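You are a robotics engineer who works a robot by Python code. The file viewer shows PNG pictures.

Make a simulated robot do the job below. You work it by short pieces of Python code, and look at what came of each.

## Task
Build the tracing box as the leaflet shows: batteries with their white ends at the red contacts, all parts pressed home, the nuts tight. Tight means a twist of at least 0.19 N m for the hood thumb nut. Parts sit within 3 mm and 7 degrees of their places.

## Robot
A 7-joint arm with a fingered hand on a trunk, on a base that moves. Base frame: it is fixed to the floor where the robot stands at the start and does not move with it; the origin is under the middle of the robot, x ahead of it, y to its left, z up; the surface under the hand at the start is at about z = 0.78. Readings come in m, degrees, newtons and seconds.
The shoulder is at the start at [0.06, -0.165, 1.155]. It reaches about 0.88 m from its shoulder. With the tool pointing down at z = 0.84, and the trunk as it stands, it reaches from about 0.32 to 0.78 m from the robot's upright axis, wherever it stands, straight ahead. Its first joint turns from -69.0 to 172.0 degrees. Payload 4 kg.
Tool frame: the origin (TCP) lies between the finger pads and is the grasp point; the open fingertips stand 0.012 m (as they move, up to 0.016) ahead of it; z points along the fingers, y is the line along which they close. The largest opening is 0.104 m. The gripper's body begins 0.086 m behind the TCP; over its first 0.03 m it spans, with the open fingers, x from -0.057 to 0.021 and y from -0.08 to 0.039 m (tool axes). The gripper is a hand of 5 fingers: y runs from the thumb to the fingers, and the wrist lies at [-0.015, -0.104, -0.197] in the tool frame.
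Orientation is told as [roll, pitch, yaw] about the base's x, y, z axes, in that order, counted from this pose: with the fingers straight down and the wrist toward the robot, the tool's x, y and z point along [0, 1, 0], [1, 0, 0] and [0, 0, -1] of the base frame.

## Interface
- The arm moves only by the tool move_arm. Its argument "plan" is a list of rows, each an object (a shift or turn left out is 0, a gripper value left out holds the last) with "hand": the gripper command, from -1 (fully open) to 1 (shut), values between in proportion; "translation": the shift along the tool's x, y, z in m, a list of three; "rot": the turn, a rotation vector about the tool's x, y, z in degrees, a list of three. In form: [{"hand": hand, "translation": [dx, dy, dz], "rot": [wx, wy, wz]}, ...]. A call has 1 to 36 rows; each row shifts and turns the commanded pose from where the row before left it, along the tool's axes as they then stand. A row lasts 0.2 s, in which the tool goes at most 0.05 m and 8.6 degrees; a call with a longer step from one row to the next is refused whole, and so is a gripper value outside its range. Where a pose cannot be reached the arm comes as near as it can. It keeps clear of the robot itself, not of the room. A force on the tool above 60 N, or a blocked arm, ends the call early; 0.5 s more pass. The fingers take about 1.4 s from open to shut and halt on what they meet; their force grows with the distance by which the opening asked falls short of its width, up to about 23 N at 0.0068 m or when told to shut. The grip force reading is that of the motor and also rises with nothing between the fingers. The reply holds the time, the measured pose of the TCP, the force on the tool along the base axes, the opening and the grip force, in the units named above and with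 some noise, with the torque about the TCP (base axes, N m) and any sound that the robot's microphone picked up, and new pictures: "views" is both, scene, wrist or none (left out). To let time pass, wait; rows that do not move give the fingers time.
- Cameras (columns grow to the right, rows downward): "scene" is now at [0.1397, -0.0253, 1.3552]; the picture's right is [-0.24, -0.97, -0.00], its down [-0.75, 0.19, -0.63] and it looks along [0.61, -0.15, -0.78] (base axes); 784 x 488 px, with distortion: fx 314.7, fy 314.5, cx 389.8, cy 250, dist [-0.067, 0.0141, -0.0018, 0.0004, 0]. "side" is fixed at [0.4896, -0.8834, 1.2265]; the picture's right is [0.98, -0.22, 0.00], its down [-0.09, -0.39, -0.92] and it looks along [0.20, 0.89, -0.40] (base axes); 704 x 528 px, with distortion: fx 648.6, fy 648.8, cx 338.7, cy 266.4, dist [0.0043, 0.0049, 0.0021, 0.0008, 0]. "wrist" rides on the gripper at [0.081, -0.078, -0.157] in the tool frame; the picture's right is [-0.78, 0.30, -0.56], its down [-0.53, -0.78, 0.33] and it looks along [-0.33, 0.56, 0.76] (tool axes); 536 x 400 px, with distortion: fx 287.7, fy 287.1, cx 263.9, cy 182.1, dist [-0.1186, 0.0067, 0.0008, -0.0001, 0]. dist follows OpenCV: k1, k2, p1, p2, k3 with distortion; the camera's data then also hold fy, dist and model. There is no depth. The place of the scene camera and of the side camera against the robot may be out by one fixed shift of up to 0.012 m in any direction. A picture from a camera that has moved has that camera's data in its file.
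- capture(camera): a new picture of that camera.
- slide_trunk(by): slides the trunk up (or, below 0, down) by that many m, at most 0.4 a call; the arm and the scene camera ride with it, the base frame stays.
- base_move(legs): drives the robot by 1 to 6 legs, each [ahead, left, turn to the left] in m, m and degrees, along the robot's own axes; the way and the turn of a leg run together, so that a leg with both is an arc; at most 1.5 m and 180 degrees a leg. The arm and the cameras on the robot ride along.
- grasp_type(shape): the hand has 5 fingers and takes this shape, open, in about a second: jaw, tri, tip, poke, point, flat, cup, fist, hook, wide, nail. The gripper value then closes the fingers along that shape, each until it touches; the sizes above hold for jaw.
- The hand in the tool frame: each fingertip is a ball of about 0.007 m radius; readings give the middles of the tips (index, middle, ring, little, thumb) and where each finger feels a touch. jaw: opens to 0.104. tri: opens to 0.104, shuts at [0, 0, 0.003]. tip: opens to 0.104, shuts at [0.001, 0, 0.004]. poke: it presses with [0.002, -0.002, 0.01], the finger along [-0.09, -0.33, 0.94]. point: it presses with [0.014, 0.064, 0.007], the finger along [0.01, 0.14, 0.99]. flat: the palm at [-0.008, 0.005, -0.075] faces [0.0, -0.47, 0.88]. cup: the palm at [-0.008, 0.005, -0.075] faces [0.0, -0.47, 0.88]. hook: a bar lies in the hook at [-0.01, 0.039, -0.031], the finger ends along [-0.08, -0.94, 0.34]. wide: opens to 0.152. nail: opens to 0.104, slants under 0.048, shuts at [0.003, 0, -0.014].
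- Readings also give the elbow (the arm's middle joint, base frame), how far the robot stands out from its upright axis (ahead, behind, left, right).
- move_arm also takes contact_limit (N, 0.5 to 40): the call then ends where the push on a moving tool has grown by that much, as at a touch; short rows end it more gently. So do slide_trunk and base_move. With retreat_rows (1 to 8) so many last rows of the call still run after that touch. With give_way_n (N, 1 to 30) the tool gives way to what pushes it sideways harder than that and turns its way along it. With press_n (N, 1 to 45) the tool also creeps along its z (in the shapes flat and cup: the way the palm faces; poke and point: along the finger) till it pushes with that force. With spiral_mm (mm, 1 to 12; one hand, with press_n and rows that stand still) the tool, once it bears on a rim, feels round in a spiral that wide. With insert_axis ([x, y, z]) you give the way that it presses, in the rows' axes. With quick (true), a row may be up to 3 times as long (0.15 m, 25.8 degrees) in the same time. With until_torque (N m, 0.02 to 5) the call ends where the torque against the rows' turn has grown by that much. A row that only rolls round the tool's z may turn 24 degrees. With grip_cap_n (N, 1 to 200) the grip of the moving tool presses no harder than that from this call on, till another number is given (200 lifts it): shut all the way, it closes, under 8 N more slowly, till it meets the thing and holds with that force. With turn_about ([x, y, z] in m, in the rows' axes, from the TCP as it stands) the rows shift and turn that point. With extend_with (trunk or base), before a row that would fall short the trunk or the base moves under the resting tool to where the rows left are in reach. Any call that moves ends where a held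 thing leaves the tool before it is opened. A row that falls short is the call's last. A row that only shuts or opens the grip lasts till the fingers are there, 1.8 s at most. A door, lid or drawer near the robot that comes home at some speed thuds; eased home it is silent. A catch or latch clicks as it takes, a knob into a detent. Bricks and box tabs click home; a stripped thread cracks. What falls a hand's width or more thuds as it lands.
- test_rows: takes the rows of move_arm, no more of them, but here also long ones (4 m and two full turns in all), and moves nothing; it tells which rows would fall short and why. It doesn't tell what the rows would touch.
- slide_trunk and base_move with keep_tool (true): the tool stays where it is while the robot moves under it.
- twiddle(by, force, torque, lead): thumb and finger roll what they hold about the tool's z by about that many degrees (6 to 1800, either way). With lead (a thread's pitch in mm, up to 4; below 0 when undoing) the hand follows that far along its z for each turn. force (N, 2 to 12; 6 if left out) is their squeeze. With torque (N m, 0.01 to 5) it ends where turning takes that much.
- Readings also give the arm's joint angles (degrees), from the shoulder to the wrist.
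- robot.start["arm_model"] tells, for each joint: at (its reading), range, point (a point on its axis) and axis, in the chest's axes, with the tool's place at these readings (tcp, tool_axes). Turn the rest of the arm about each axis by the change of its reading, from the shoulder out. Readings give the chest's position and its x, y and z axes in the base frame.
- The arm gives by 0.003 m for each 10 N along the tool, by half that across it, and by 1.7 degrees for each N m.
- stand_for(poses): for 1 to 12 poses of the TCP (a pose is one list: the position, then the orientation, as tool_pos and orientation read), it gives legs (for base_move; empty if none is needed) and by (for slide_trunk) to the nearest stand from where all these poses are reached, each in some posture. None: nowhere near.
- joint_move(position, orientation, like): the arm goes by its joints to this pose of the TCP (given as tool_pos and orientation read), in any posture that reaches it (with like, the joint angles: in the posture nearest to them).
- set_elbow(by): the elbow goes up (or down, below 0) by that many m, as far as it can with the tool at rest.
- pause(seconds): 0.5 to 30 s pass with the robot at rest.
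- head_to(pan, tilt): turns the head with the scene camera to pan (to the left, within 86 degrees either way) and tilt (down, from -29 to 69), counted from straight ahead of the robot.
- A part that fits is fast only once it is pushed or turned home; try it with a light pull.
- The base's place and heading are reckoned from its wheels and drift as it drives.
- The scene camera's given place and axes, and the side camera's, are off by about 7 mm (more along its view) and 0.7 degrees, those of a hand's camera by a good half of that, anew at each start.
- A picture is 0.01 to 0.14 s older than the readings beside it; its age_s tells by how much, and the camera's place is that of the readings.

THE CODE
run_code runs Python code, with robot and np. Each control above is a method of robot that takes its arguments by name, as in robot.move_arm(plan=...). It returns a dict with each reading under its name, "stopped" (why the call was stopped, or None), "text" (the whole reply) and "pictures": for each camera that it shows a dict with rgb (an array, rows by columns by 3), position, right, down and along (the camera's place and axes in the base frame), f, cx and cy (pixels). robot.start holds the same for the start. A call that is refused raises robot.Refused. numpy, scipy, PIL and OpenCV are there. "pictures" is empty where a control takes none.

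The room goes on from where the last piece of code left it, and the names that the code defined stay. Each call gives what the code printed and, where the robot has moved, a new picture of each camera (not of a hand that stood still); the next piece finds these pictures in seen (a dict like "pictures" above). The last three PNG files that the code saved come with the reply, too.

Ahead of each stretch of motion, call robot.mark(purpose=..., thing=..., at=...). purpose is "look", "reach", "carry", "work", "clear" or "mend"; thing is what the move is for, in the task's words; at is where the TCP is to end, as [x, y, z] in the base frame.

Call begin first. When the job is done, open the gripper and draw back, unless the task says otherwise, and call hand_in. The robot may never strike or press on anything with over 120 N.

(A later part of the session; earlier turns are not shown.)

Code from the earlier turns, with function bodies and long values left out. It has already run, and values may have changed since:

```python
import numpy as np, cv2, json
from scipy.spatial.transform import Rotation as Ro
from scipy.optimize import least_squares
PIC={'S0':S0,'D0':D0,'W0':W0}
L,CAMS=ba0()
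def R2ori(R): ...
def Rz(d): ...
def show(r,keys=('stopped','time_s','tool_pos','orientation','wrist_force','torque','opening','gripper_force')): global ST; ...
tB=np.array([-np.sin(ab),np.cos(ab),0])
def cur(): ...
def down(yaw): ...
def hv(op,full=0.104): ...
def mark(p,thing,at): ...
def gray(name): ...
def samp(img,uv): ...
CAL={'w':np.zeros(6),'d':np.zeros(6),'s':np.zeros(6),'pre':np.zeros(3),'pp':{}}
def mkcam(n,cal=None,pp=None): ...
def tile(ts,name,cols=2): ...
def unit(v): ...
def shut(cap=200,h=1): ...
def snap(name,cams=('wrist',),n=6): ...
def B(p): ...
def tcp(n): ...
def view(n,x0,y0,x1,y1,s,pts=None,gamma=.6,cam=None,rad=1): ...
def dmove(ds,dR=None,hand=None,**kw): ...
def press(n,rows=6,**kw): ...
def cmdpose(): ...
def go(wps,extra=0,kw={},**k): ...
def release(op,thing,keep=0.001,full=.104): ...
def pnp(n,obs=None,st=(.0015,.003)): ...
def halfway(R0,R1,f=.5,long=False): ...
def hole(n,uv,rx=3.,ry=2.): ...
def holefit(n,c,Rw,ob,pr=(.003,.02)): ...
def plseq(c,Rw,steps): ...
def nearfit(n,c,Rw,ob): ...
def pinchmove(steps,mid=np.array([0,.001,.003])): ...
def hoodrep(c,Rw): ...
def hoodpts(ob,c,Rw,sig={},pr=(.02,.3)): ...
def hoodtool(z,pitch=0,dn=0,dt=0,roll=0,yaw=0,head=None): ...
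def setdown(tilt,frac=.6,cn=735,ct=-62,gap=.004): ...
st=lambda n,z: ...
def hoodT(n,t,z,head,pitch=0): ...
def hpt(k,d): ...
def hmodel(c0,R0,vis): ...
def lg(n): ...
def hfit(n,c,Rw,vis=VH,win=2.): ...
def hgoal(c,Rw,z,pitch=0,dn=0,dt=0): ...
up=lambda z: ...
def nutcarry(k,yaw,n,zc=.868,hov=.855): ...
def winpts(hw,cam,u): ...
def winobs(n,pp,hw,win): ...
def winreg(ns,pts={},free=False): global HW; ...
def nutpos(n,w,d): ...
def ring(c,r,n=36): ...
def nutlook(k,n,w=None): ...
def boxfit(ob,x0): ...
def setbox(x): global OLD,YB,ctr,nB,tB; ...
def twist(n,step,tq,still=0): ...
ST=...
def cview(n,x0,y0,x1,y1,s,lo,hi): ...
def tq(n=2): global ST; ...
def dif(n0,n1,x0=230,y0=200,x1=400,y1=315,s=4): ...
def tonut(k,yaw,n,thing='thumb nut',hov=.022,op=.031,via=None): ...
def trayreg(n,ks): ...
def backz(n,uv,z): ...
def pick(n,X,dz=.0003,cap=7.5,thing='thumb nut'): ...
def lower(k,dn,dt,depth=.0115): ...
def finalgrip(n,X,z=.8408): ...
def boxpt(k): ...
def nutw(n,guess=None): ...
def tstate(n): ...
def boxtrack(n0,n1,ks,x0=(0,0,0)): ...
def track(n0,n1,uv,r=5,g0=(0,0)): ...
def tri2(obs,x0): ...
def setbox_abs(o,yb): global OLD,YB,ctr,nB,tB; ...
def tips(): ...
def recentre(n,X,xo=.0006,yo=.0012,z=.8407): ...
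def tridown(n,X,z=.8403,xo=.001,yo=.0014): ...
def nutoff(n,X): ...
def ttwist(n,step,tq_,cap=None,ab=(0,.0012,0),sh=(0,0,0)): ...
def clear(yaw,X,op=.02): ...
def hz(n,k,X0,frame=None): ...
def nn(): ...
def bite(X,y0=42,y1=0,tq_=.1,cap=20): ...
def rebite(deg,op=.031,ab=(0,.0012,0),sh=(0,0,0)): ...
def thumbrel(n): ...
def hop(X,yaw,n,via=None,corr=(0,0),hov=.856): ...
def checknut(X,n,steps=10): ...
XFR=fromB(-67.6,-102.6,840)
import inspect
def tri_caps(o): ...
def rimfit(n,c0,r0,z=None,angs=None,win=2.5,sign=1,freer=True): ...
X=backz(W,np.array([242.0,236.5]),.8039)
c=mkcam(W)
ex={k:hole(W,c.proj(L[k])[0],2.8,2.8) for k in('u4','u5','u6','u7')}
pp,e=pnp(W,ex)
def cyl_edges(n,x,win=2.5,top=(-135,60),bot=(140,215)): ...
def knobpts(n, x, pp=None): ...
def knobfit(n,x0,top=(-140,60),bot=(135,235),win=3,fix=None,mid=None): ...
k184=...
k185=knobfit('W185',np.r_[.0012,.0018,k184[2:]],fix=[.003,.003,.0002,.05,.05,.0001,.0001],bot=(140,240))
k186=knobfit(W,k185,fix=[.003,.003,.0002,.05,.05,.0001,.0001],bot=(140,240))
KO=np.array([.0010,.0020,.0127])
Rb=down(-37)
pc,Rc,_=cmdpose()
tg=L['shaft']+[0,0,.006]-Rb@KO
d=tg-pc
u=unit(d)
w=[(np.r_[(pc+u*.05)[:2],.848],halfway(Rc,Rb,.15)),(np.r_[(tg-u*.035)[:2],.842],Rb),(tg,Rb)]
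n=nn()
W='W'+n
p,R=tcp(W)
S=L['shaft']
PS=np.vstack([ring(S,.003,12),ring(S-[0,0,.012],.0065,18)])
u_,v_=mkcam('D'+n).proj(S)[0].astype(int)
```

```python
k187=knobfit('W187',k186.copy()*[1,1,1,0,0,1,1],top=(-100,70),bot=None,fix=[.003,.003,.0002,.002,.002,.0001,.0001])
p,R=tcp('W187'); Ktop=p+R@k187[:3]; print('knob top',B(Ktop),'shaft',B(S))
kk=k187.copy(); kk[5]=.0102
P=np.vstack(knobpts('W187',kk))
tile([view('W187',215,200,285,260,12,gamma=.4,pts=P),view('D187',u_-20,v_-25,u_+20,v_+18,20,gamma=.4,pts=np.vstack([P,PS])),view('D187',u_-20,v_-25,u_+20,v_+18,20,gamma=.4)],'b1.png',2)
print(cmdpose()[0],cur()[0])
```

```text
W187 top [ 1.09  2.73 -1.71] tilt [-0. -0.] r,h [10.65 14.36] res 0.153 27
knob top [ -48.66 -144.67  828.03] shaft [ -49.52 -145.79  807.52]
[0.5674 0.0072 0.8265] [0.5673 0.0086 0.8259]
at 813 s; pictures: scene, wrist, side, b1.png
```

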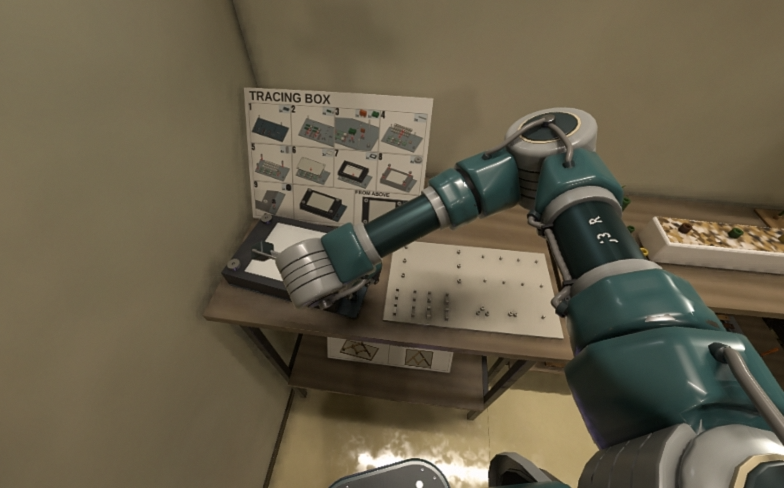

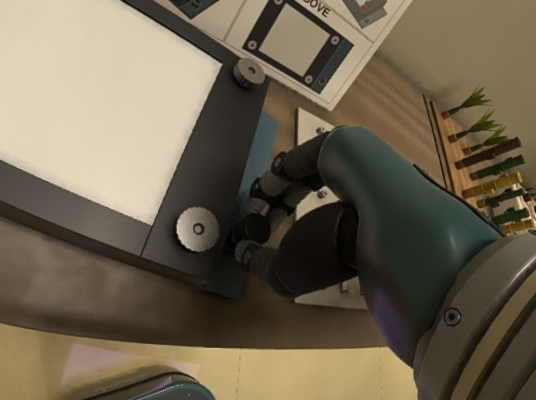

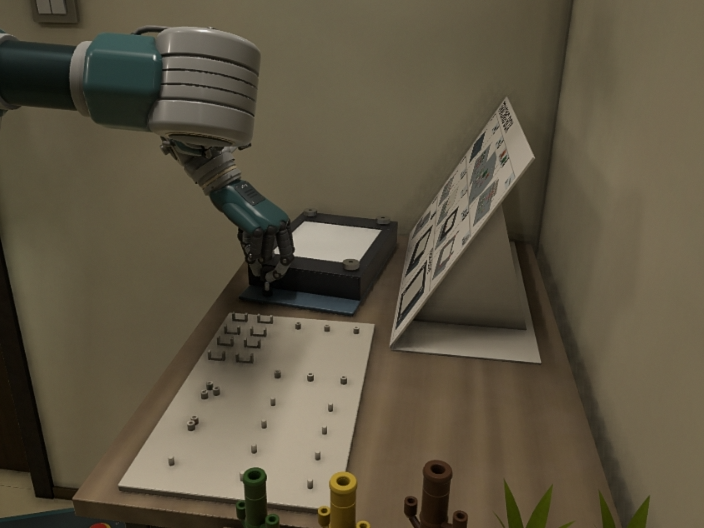

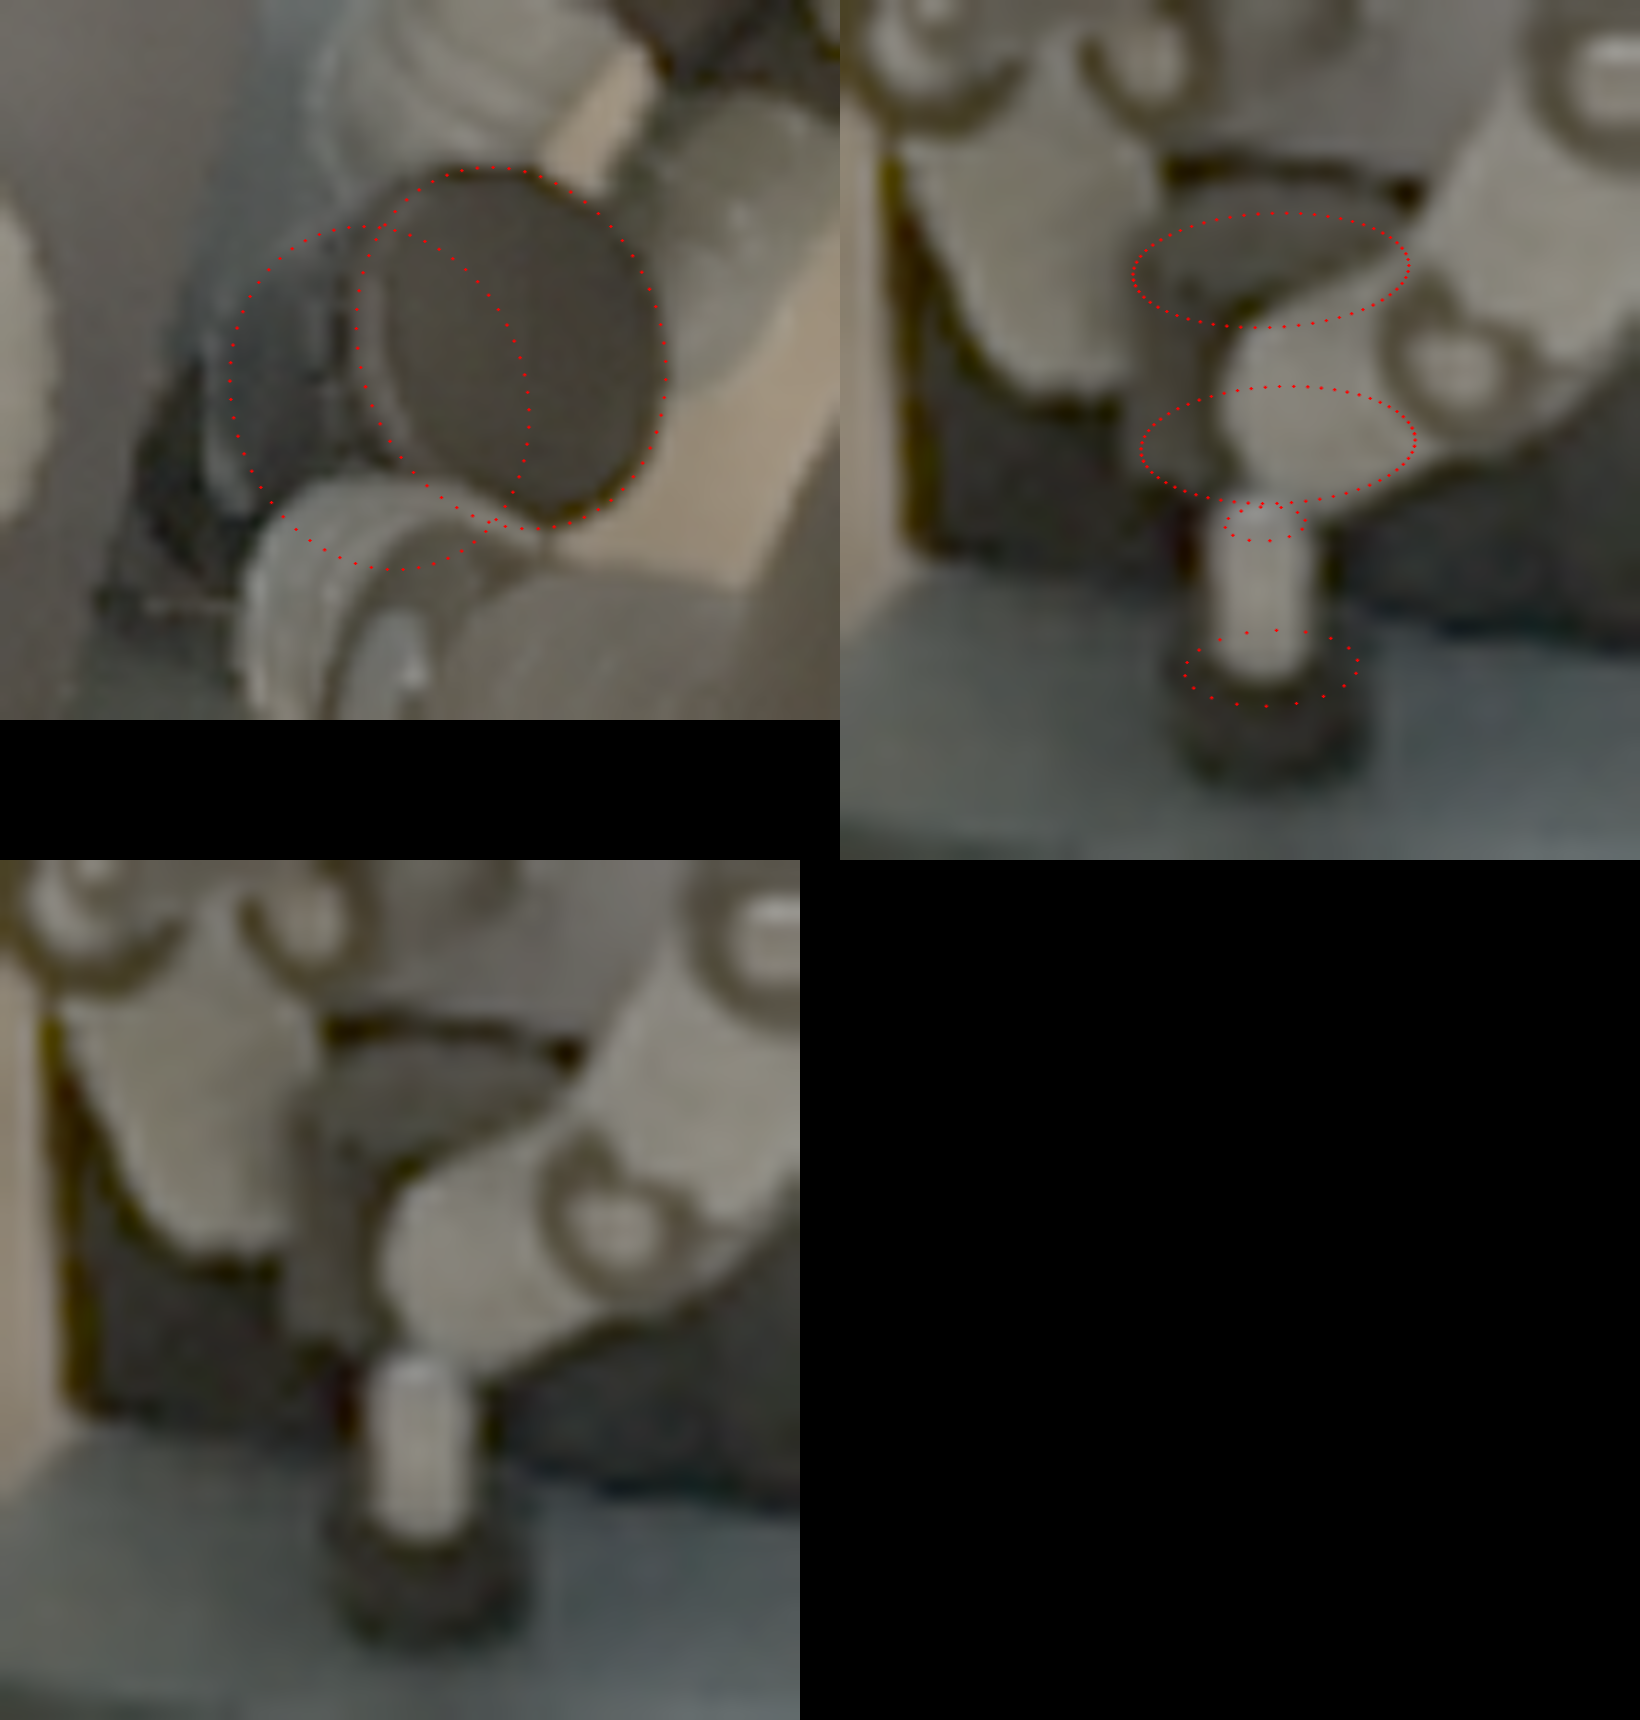

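```python
n=nn(); snap(n,('wrist','side'),n=24); print(n); winreg(['W'+n])
def enh(n,x0,y0,x1,y1,s,lo,hi,pts=None,rad=1):
    a=PIC[n]['f32'][y0:y1,x0:x1].mean(2); a=np.clip((a-lo)/(hi-lo),0,1)**.7*255
    im=cv2.cvtColor(cv2.resize(a.astype(np.float32),None,fx=s,fy=s,interpolation=cv2.INTER_CUBIC).clip(0,255).astype(np.uint8),cv2.COLOR_GRAY2RGB)
    if pts is not None:
        for p in mkcam(n).proj(pts): cv2.circle(im,(int((p[0]+.5-x0)*s*8),int((p[1]+.5-y0)*s*8)),rad*8,(255,0,0),-1,cv2.LINE_AA,3)
    return im
print(u_,v_,PIC['W'+n]['f32'][215:245,232:270].mean(2).min(),PIC['D'+n]['f32'][v_-18:v_,u_-10:u_+10].mean(2).min())
tile([enh('W'+n,220,205,280,255,15,0,40),enh('D'+n,u_-16,v_-22,u_+16,v_+15,20,0,45)],'b1.png',2)
```

```text
188
W188 n [12 12  0 24] res [-0.01, 0.03, None, -0.0] pp [-0.2 -0.4  0.4 -0.4 -0.4 -0.9] []
266 282 0.72222227 0.625
at 813 s; pictures: b1.png
```

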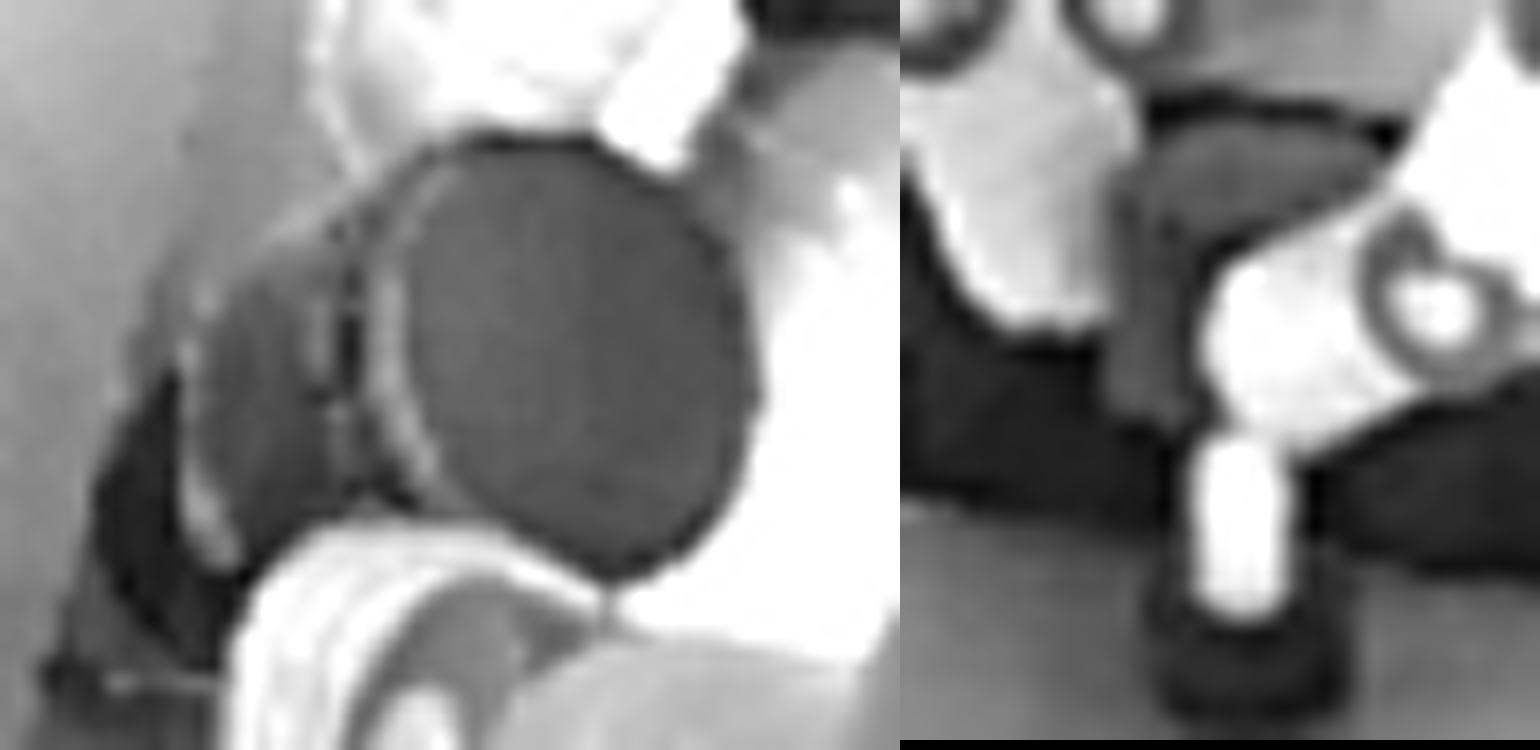

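```python
def px(l,x0,y0,s,ox=0): return np.array([[(a-ox)/s+x0-.5,b/s+y0-.5] for a,b in l])
wt=px([(440,147),(520,132),(600,140),(680,185),(738,260),(762,380),(745,480),(700,545),(630,583),(372,300),(372,380)],220,205,15)
wb=px([(290,235),(225,285),(190,350),(180,420),(185,500),(215,565)],220,205,15)
dt=px([(1170,118),(1230,103),(1300,107),(1370,130),(1118,190)],250,260,20,900)
db=px([(1103,385),(1122,412),(1160,428)],250,260,20,900)
cw,cd=mkcam('W188'),mkcam('D188')
def dist(uv,P):
    out=[]
    for q in P:
        a=uv; b=np.roll(uv,-1,0); t=np.clip(((q-a)*(b-a)).sum(1)/((b-a)**2).sum(1),0,1); c=a+t[:,None]*(b-a); d=np.linalg.norm(q-c,axis=1); i=d.argmin()
        out.append(d[i]*np.sign((q-c[i])@(c[i]-uv.mean(0))))
    return np.array(out)
def f(x):
    T_,B_=knobpts('W188',x[:7]); o=x[7:9]
    return np.r_[dist(cw.proj(T_),wt)/.4,dist(cw.proj(B_),wb)/.4,dist(cd.proj(T_)+o,dt)/.4,dist(cd.proj(B_)+o,db)/.4,(x[5]-.0101)/.0003,(x[6]-.0144)/.0004,o/[.25,.6],(x[2]+.0017)/.0015]
o=least_squares(f,np.r_[kk,0,0],x_scale=[.001]*3+[.05]*2+[.001]*2+[1,1]); x=o.x
print((x[:3]*1e3).round(2),np.degrees(x[3:5]).round(1),(x[5:7]*1e3).round(2),x[7:].round(2),o.fun.round(1))
J=o.jac; print('sd',np.sqrt(np.diag(np.linalg.inv(J.T@J)))*[1e3,1e3,1e3,57.3,57.3,1e3,1e3,1,1])
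T_,B_=knobpts('W188',x[:7]); print('top',B(T_.mean(0)),'bot',B(B_.mean(0)),'shaft',B(S))
PS=np.vstack([ring(S,.003,12),ring(S-[0,0,.012],.003,12),ring(S-[0,0,.012],.007,24),ring(S-[0,0,.0185],.007,24)])
P=np.vstack([T_,B_,PS])
tile([enh('W188',220,205,280,255,15,0,40,P),enh('D188',u_-16,v_-22,u_+16,v_+15,20,0,65,P)],'b1.png',2)
kx=x.copy()
```

```text
[ 2.04  2.01 -3.65] [5.3 0.6] [10.6  15.78] [-0.02 -0.23] [ 0.2 -1.6 -0.1  1.4  1.9  0.1 -0.7 -1.1 -0.5 -0.9  0.7  0.2 -0.6 -0.4 -0.2  1.3  1.4 -0.1  0.7  1.   1.5 -0.8  0.6  1.6  1.5  1.7  3.5 -0.1 -0.4
 -1.3]
sd [0.3597 0.3967 0.7119 1.3504 0.8032 0.1125 0.3065 0.2057 0.5115]
top [ -49.23 -143.65  829.98] bot [ -50.72 -143.19  814.27] shaft [ -49.52 -145.79  807.52]
at 813 s; pictures: b1.png
```

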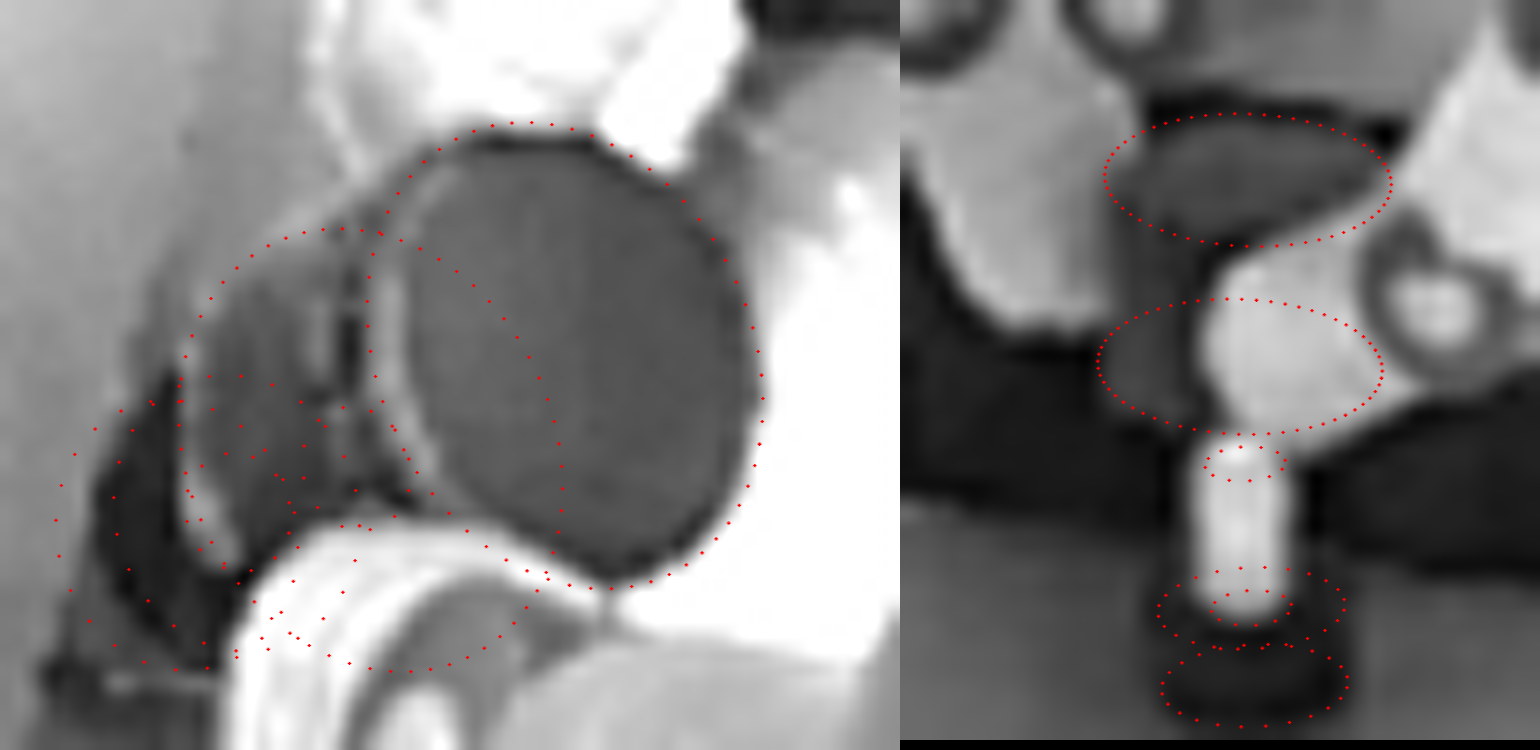

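```python
p,R=cur(); KB=np.array([.0016,.0009,.0124])
d=Rz(YB)@np.array([.0007,-.0012,-.0035])
rows=[{'translation':[float(v) for v in R.T@d],'rot':[-4.2,0,0]}]
R2=R@Ro.from_rotvec(np.radians([-4.2,0,0])).as_matrix()
rows+=[{'translation':[float(v) for v in R2.T@[0,0,-.0015]]} for _ in range(6)]
mark('carry','knob',np.r_[S[:2],.812])
r=show(robot.move_arm(plan=rows,turn_about=[float(v) for v in KB],contact_limit=3)); tips()
n=nn(); snap(n,('wrist','side'),n=16); print(n); winreg(['W'+n]); p,R=tcp('W'+n); print('tcp',B(p),'knob bottom',B(p+R@KB))
P=np.vstack([*knobpts('W'+n,kx[:7]),PS])
tile([enh('W'+n,220,205,280,255,15,0,40,P),enh('D'+n,u_-16,v_-22,u_+16,v_+15,20,0,65,P)],'b1.png',2)
```

```text
stopped=stopped in row 6: the force on the tool changed by as much as was asked; the commanded pose now lies on the row's line, as far along as the tool got | time_s=815.2 | tool_pos=[0.5664, 0.0072, 0.8191] | orientation=[-0.2, -3.9, -37.3] | wrist_force=[-0.9, 0.1, 0.6] | torque=[-0.04, 0.08, -0.02] | opening=0.0146 | gripper_force=20.4
    touch : [[0.0071, 0.0106, 0.0034], [-0.0061, 0.0082, 0.0042], None, None, [0.0012, -0.0092, 0.0041]]
    joints allow a turn about the tool's z of : [250.0, -100.0]
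    stopped in row 6 : the force on the tool changed by as much as was asked; the commanded pose now lies on the row's line, as far along as the tool got
   tips [[0.0081, 0.014, 0.003], [-0.0093, 0.0128, 0.0035], [-0.0004, -0.0152, 0.0024]] touch [[0.0071, 0.0106, 0.0034], [-0.0061, 0.0082, 0.0042], [0.0012, -0.0092, 0.0041]]
189
W189 n [12 11  0 24] res [-0.0, 0.0, None, -0.0] pp [-0.1  0.4 -0.2 -0.   0.2  1.8] []
tcp [ -51.9  -146.24  818.86] knob bottom [ -49.96 -144.94  806.54]
at 815 s; pictures: scene, wrist, side, b1.png
```

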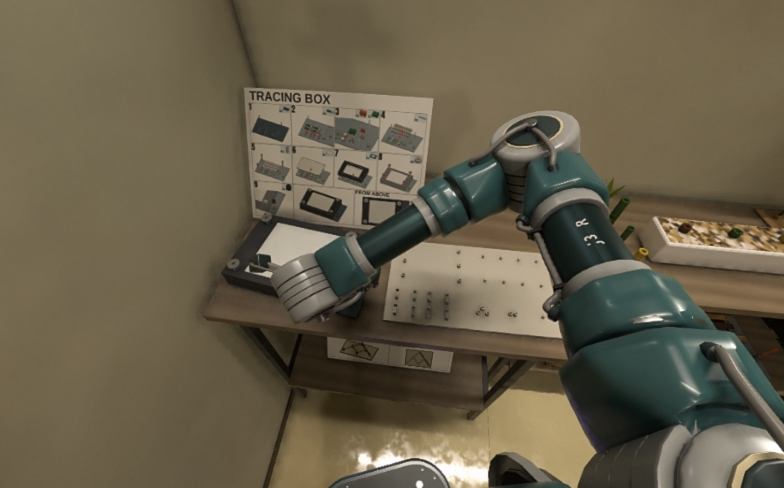

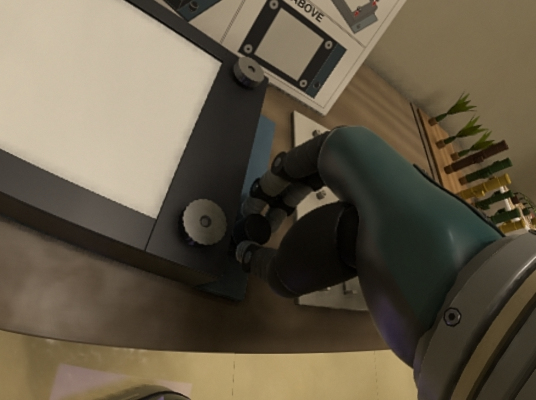

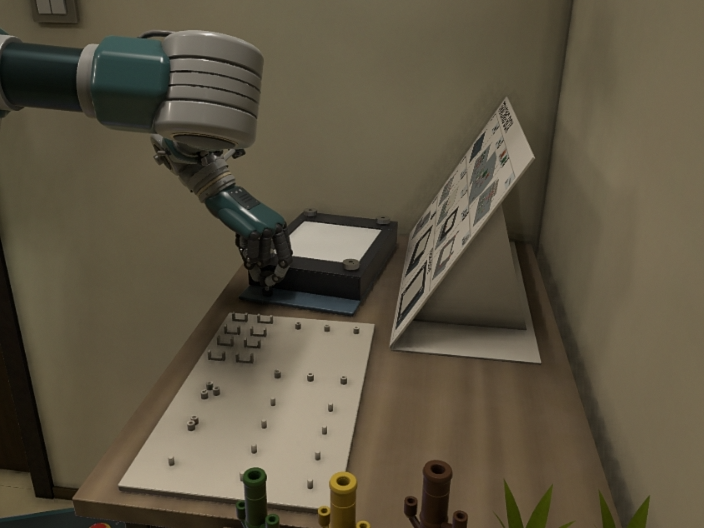

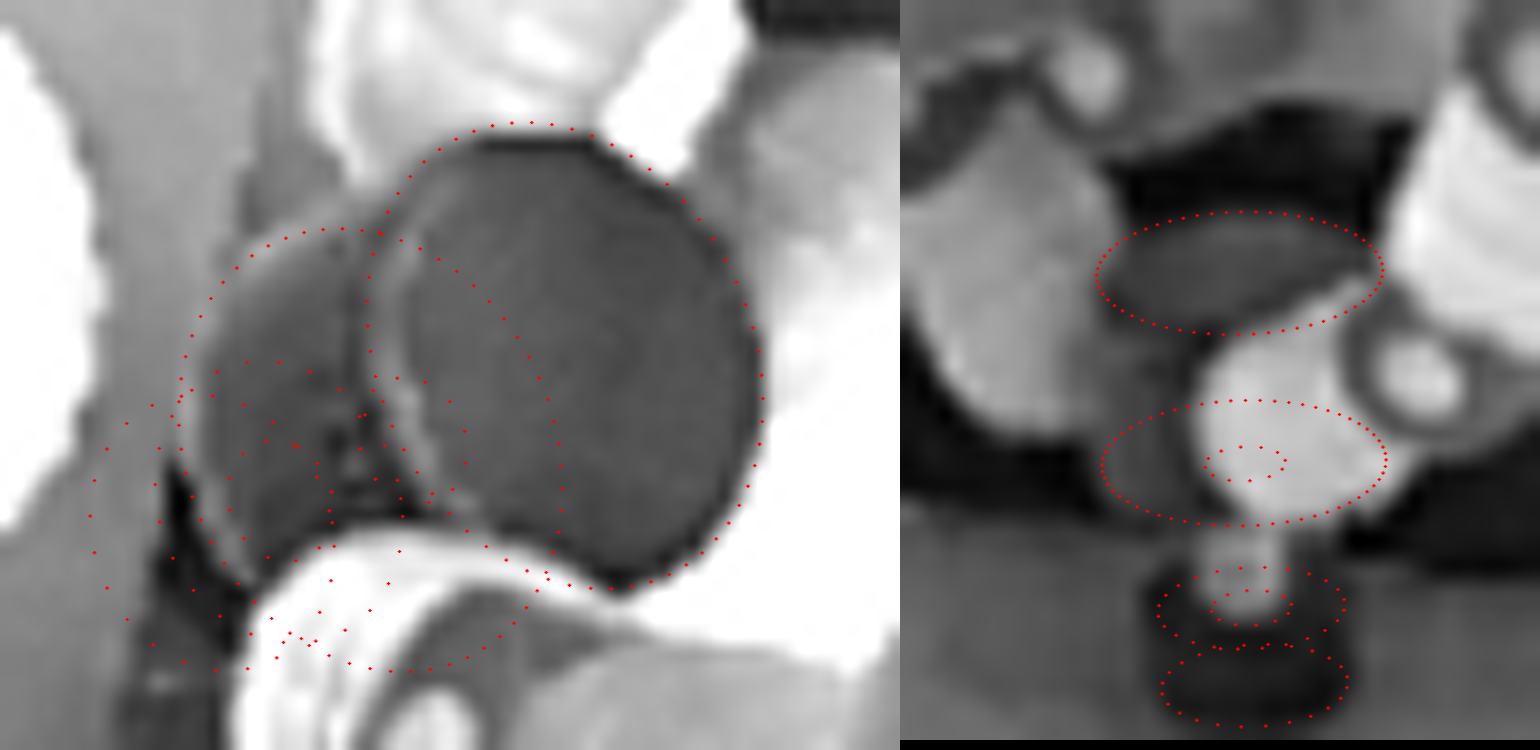

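```python
R=cur()[1]; ax=[float(v) for v in R.T@[0,0,-1]]
mark('work','knob',np.r_[S[:2],.809])
r=press(18,rows=6,spiral_mm=2,insert_axis=ax); tips()
n=nn(); snap(n,('wrist','side'),n=16); print(n); winreg(['W'+n]); p,R=tcp('W'+n); print('tcp',B(p),'knob bottom',B(p+R@KB))
P=np.vstack([*knobpts('W'+n,kx[:7]),PS])
tile([enh('W'+n,220,205,280,255,15,0,40,P),enh('D'+n,u_-16,v_-22,u_+16,v_+15,20,0,65,P)],'b1.png',2)
```

```text
stopped=stopped in row 6: it sank and bears again, or is held from two sides; the commanded pose is now the measured one | time_s=817.8 | tool_pos=[0.5659, 0.0071, 0.8079] | orientation=[0.1, -3.7, -37.4] | wrist_force=[-2.7, -0.9, 3.8] | torque=[0.03, 0.01, 0.01] | opening=0.015 | gripper_force=20.4
    mean force : [-1.97, 0.4, 5.91]
    touch : [[0.007, 0.0101, 0.0038], [-0.0057, 0.0091, 0.0041], None, None, [0.0004, -0.0091, 0.0023]]
    joints allow a turn about the tool's z of : [250.0, -100.0]
    the tool went since the first touch : [0.0001, 0.0001, -0.0009]
    heard : snap
    stopped in row 6 : it sank and bears again, or is held from two sides; the commanded pose is now the measured one
    B [ -52.02 -146.89  807.9 ] tips [0.0081, 0.014, 0.003] [-0.0004, -0.0152, 0.0024]
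   tips [[0.0081, 0.014, 0.003], [-0.0093, 0.0128, 0.0035], [-0.0004, -0.0152, 0.0024]] touch [[0.007, 0.0101, 0.0038], [-0.0057, 0.0091, 0.0041], [0.0004, -0.0091, 0.0023]]
190
W190 n [ 9 11  0 24] res [-0.02, 0.06, None, -0.0] pp [ 0.6  0.3 -0.7 -0.2  1.   0.5] []
tcp [ -51.66 -146.32  807.24] knob bottom [ -49.76 -144.97  794.92]
at 818 s; pictures: scene, wrist, side, b1.png
```

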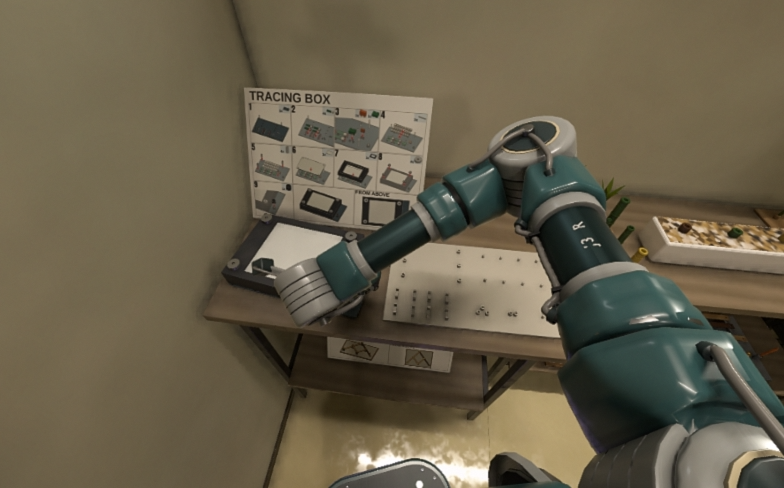

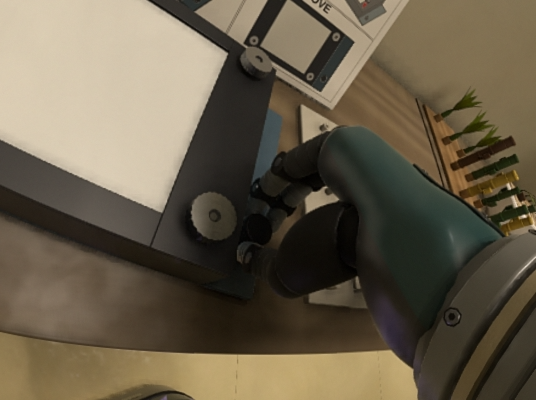

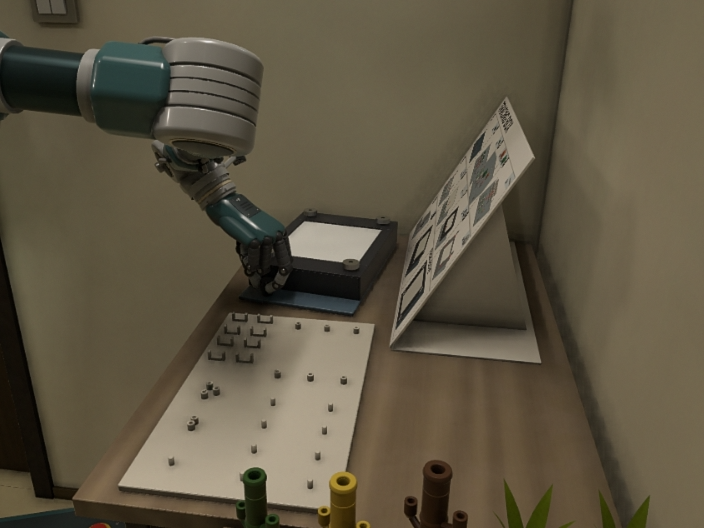

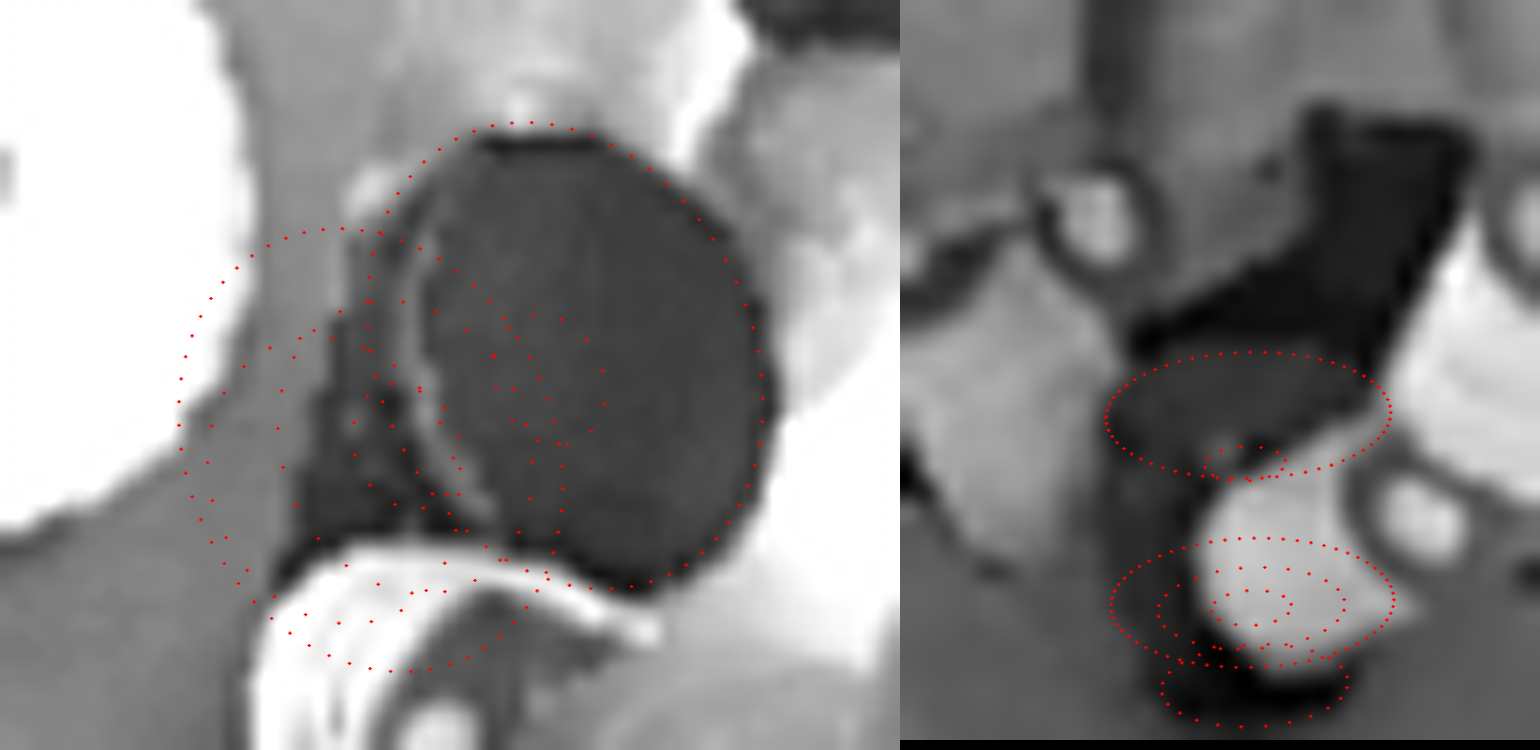

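```python
release(.029,'knob')
pc,Rc,_=cmdpose()
tg=np.array([0.46,-0.17,0.95]); mark('clear','knob',tg)
w=[(pc+[0,0,.03],Rc,hv(.029)),(pc+[0,0,.07]-tB*.02,Rc,hv(.04)),(tg,down(-35),-1)]
go(w,extra=2,blend=.02,acc=.01,h0=hv(.029))
n=nn(); snap(n,('wrist','side','scene'),n=12); print(n)
tile([view('D'+n,225,195,415,325,7,gamma=.55),view('S'+n,195,185,405,335,6,gamma=.6)],'b1.png',1)
```

```text
stopped=None | time_s=820.2 | tool_pos=[0.5662, 0.0074, 0.8079] | orientation=[0.1, -3.6, -37.3] | wrist_force=[0.4, 0.5, 0.4] | torque=[-0.02, 0.01, 0.04] | opening=0.0309 | gripper_force=0.0
    mean force : [-0.27, -0.47, 0.93]
    joints allow a turn about the tool's z of : [250.0, -100.0]
    B [ -51.9  -146.48  807.9 ] q [86.2, 19.8, -114.3, 116.3, -132.1, 100.2, -39.9] elbow [0.492, -0.2274, 1.1192]
    tips [0.0083, 0.0219, 0.0036] [-0.0016, -0.0223, 0.0029]
TEST: would fall short: row 8, 9, 10, 11 (row 8: joint 4 at its end (1 is at the shoulder); short by 0.017 m and 0.0 degrees; the last pose is in reach with the trunk moved by -0.15 m; with extend_with the robot looks for a place from which the rows are in reach)
fingertips at the last pose, as now bent (base frame): [[0.483, -0.175, 0.947], [0.473, -0.19, 0.948], [0.44, -0.186, 1.007], [0.433, -0.195, 1.013], [0.441, -0.158, 0.948]]
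Traceback (most recent call last):
  File "code259", line 5, in <module>
    go(w,extra=2,blend=.02,acc=.01,h0=hv(.029))
    ~~^^^^^^^^^^^^^^^^^^^^^^^^^^^^^^^^^^^^^^^^^
  File "code29", line 13, in go
    return run(rows_from(path(wps,p0=p0,R0=R0,**k),p0,R0)+[{'translation':[0,0,0]} for _ in range(extra)],**kw)
  File "code29", line 5, in run
    if not t['text'].startswith('every row'): print('TEST:',t['text']); raise RuntimeError('reach')
                                                                        ^^^^^^^^^^^^^^^^^^^^^^^^^^^
RuntimeError: reach
at 820 s; pictures: scene, wrist, side
```

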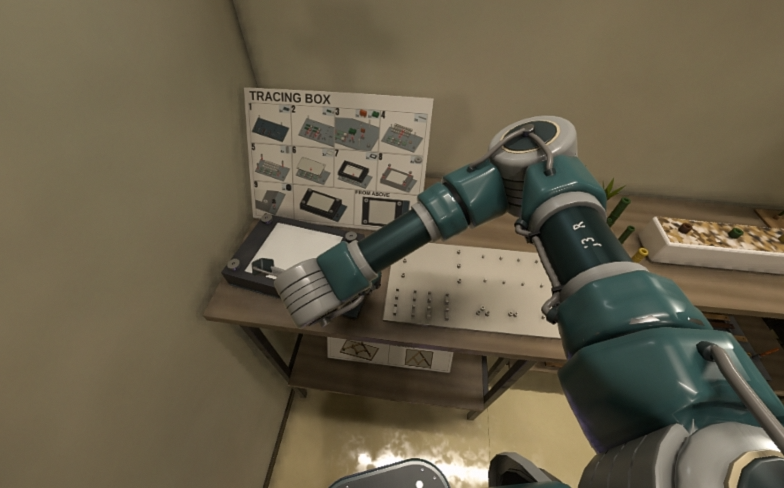

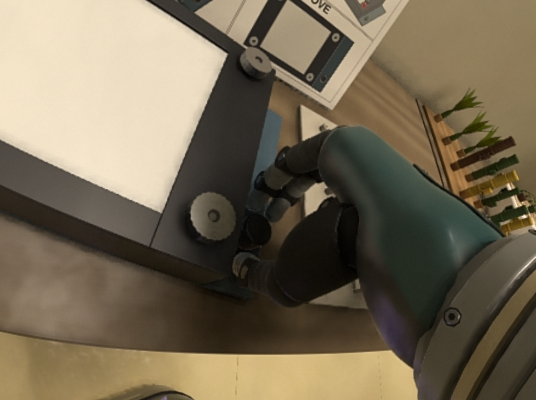

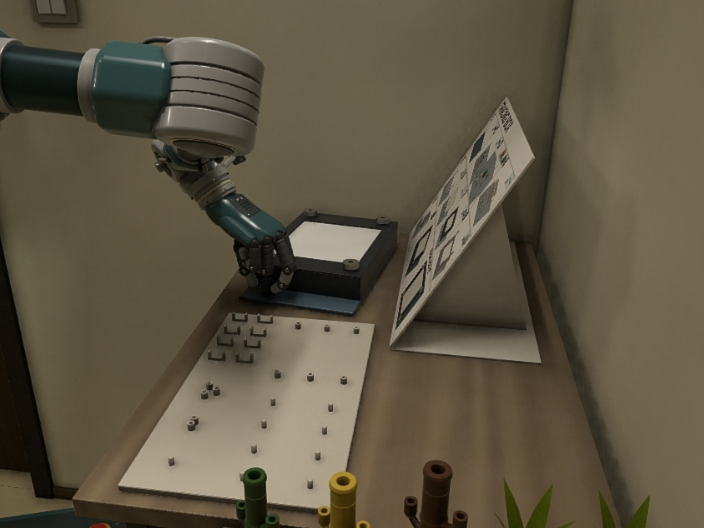

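```python
pc,Rc,_=cmdpose()
tg=np.array([0.55,-0.20,0.925]); mark('clear','knob',tg)
w=[(pc+[0,0,.03],Rc,hv(.031)),(pc+[0,0,.07]-tB*.02,Rc,hv(.04)),(tg,down(-37),-1)]
go(w,extra=2,blend=.02,acc=.01,h0=hv(.031))
n=nn(); snap(n,('wrist','side','scene'),n=12); print(n)
tile([view('D'+n,225,195,415,325,7,gamma=.55),view('S'+n,195,185,405,335,6,gamma=.6)],'b1.png',1)
```

```text
stopped=None | time_s=823.1 | tool_pos=[0.55, -0.1989, 0.9262] | orientation=[-0.1, 0.3, -37.0] | wrist_force=[0.7, 0.6, 0.2] | torque=[-0.02, 0.03, -0.02] | opening=0.1025 | gripper_force=0.1
    mean force : [-0.19, -0.28, -0.03]
    joints allow a turn about the tool's z of : [270.0, -70.0]
    B [  34.67 -334.44  926.2 ] q [105.2, 64.6, -114.8, 135.2, -128.4, 89.9, -69.6] elbow [0.3285, -0.4307, 1.1923]
191
at 823 s; pictures: scene, wrist, side, b1.png
```

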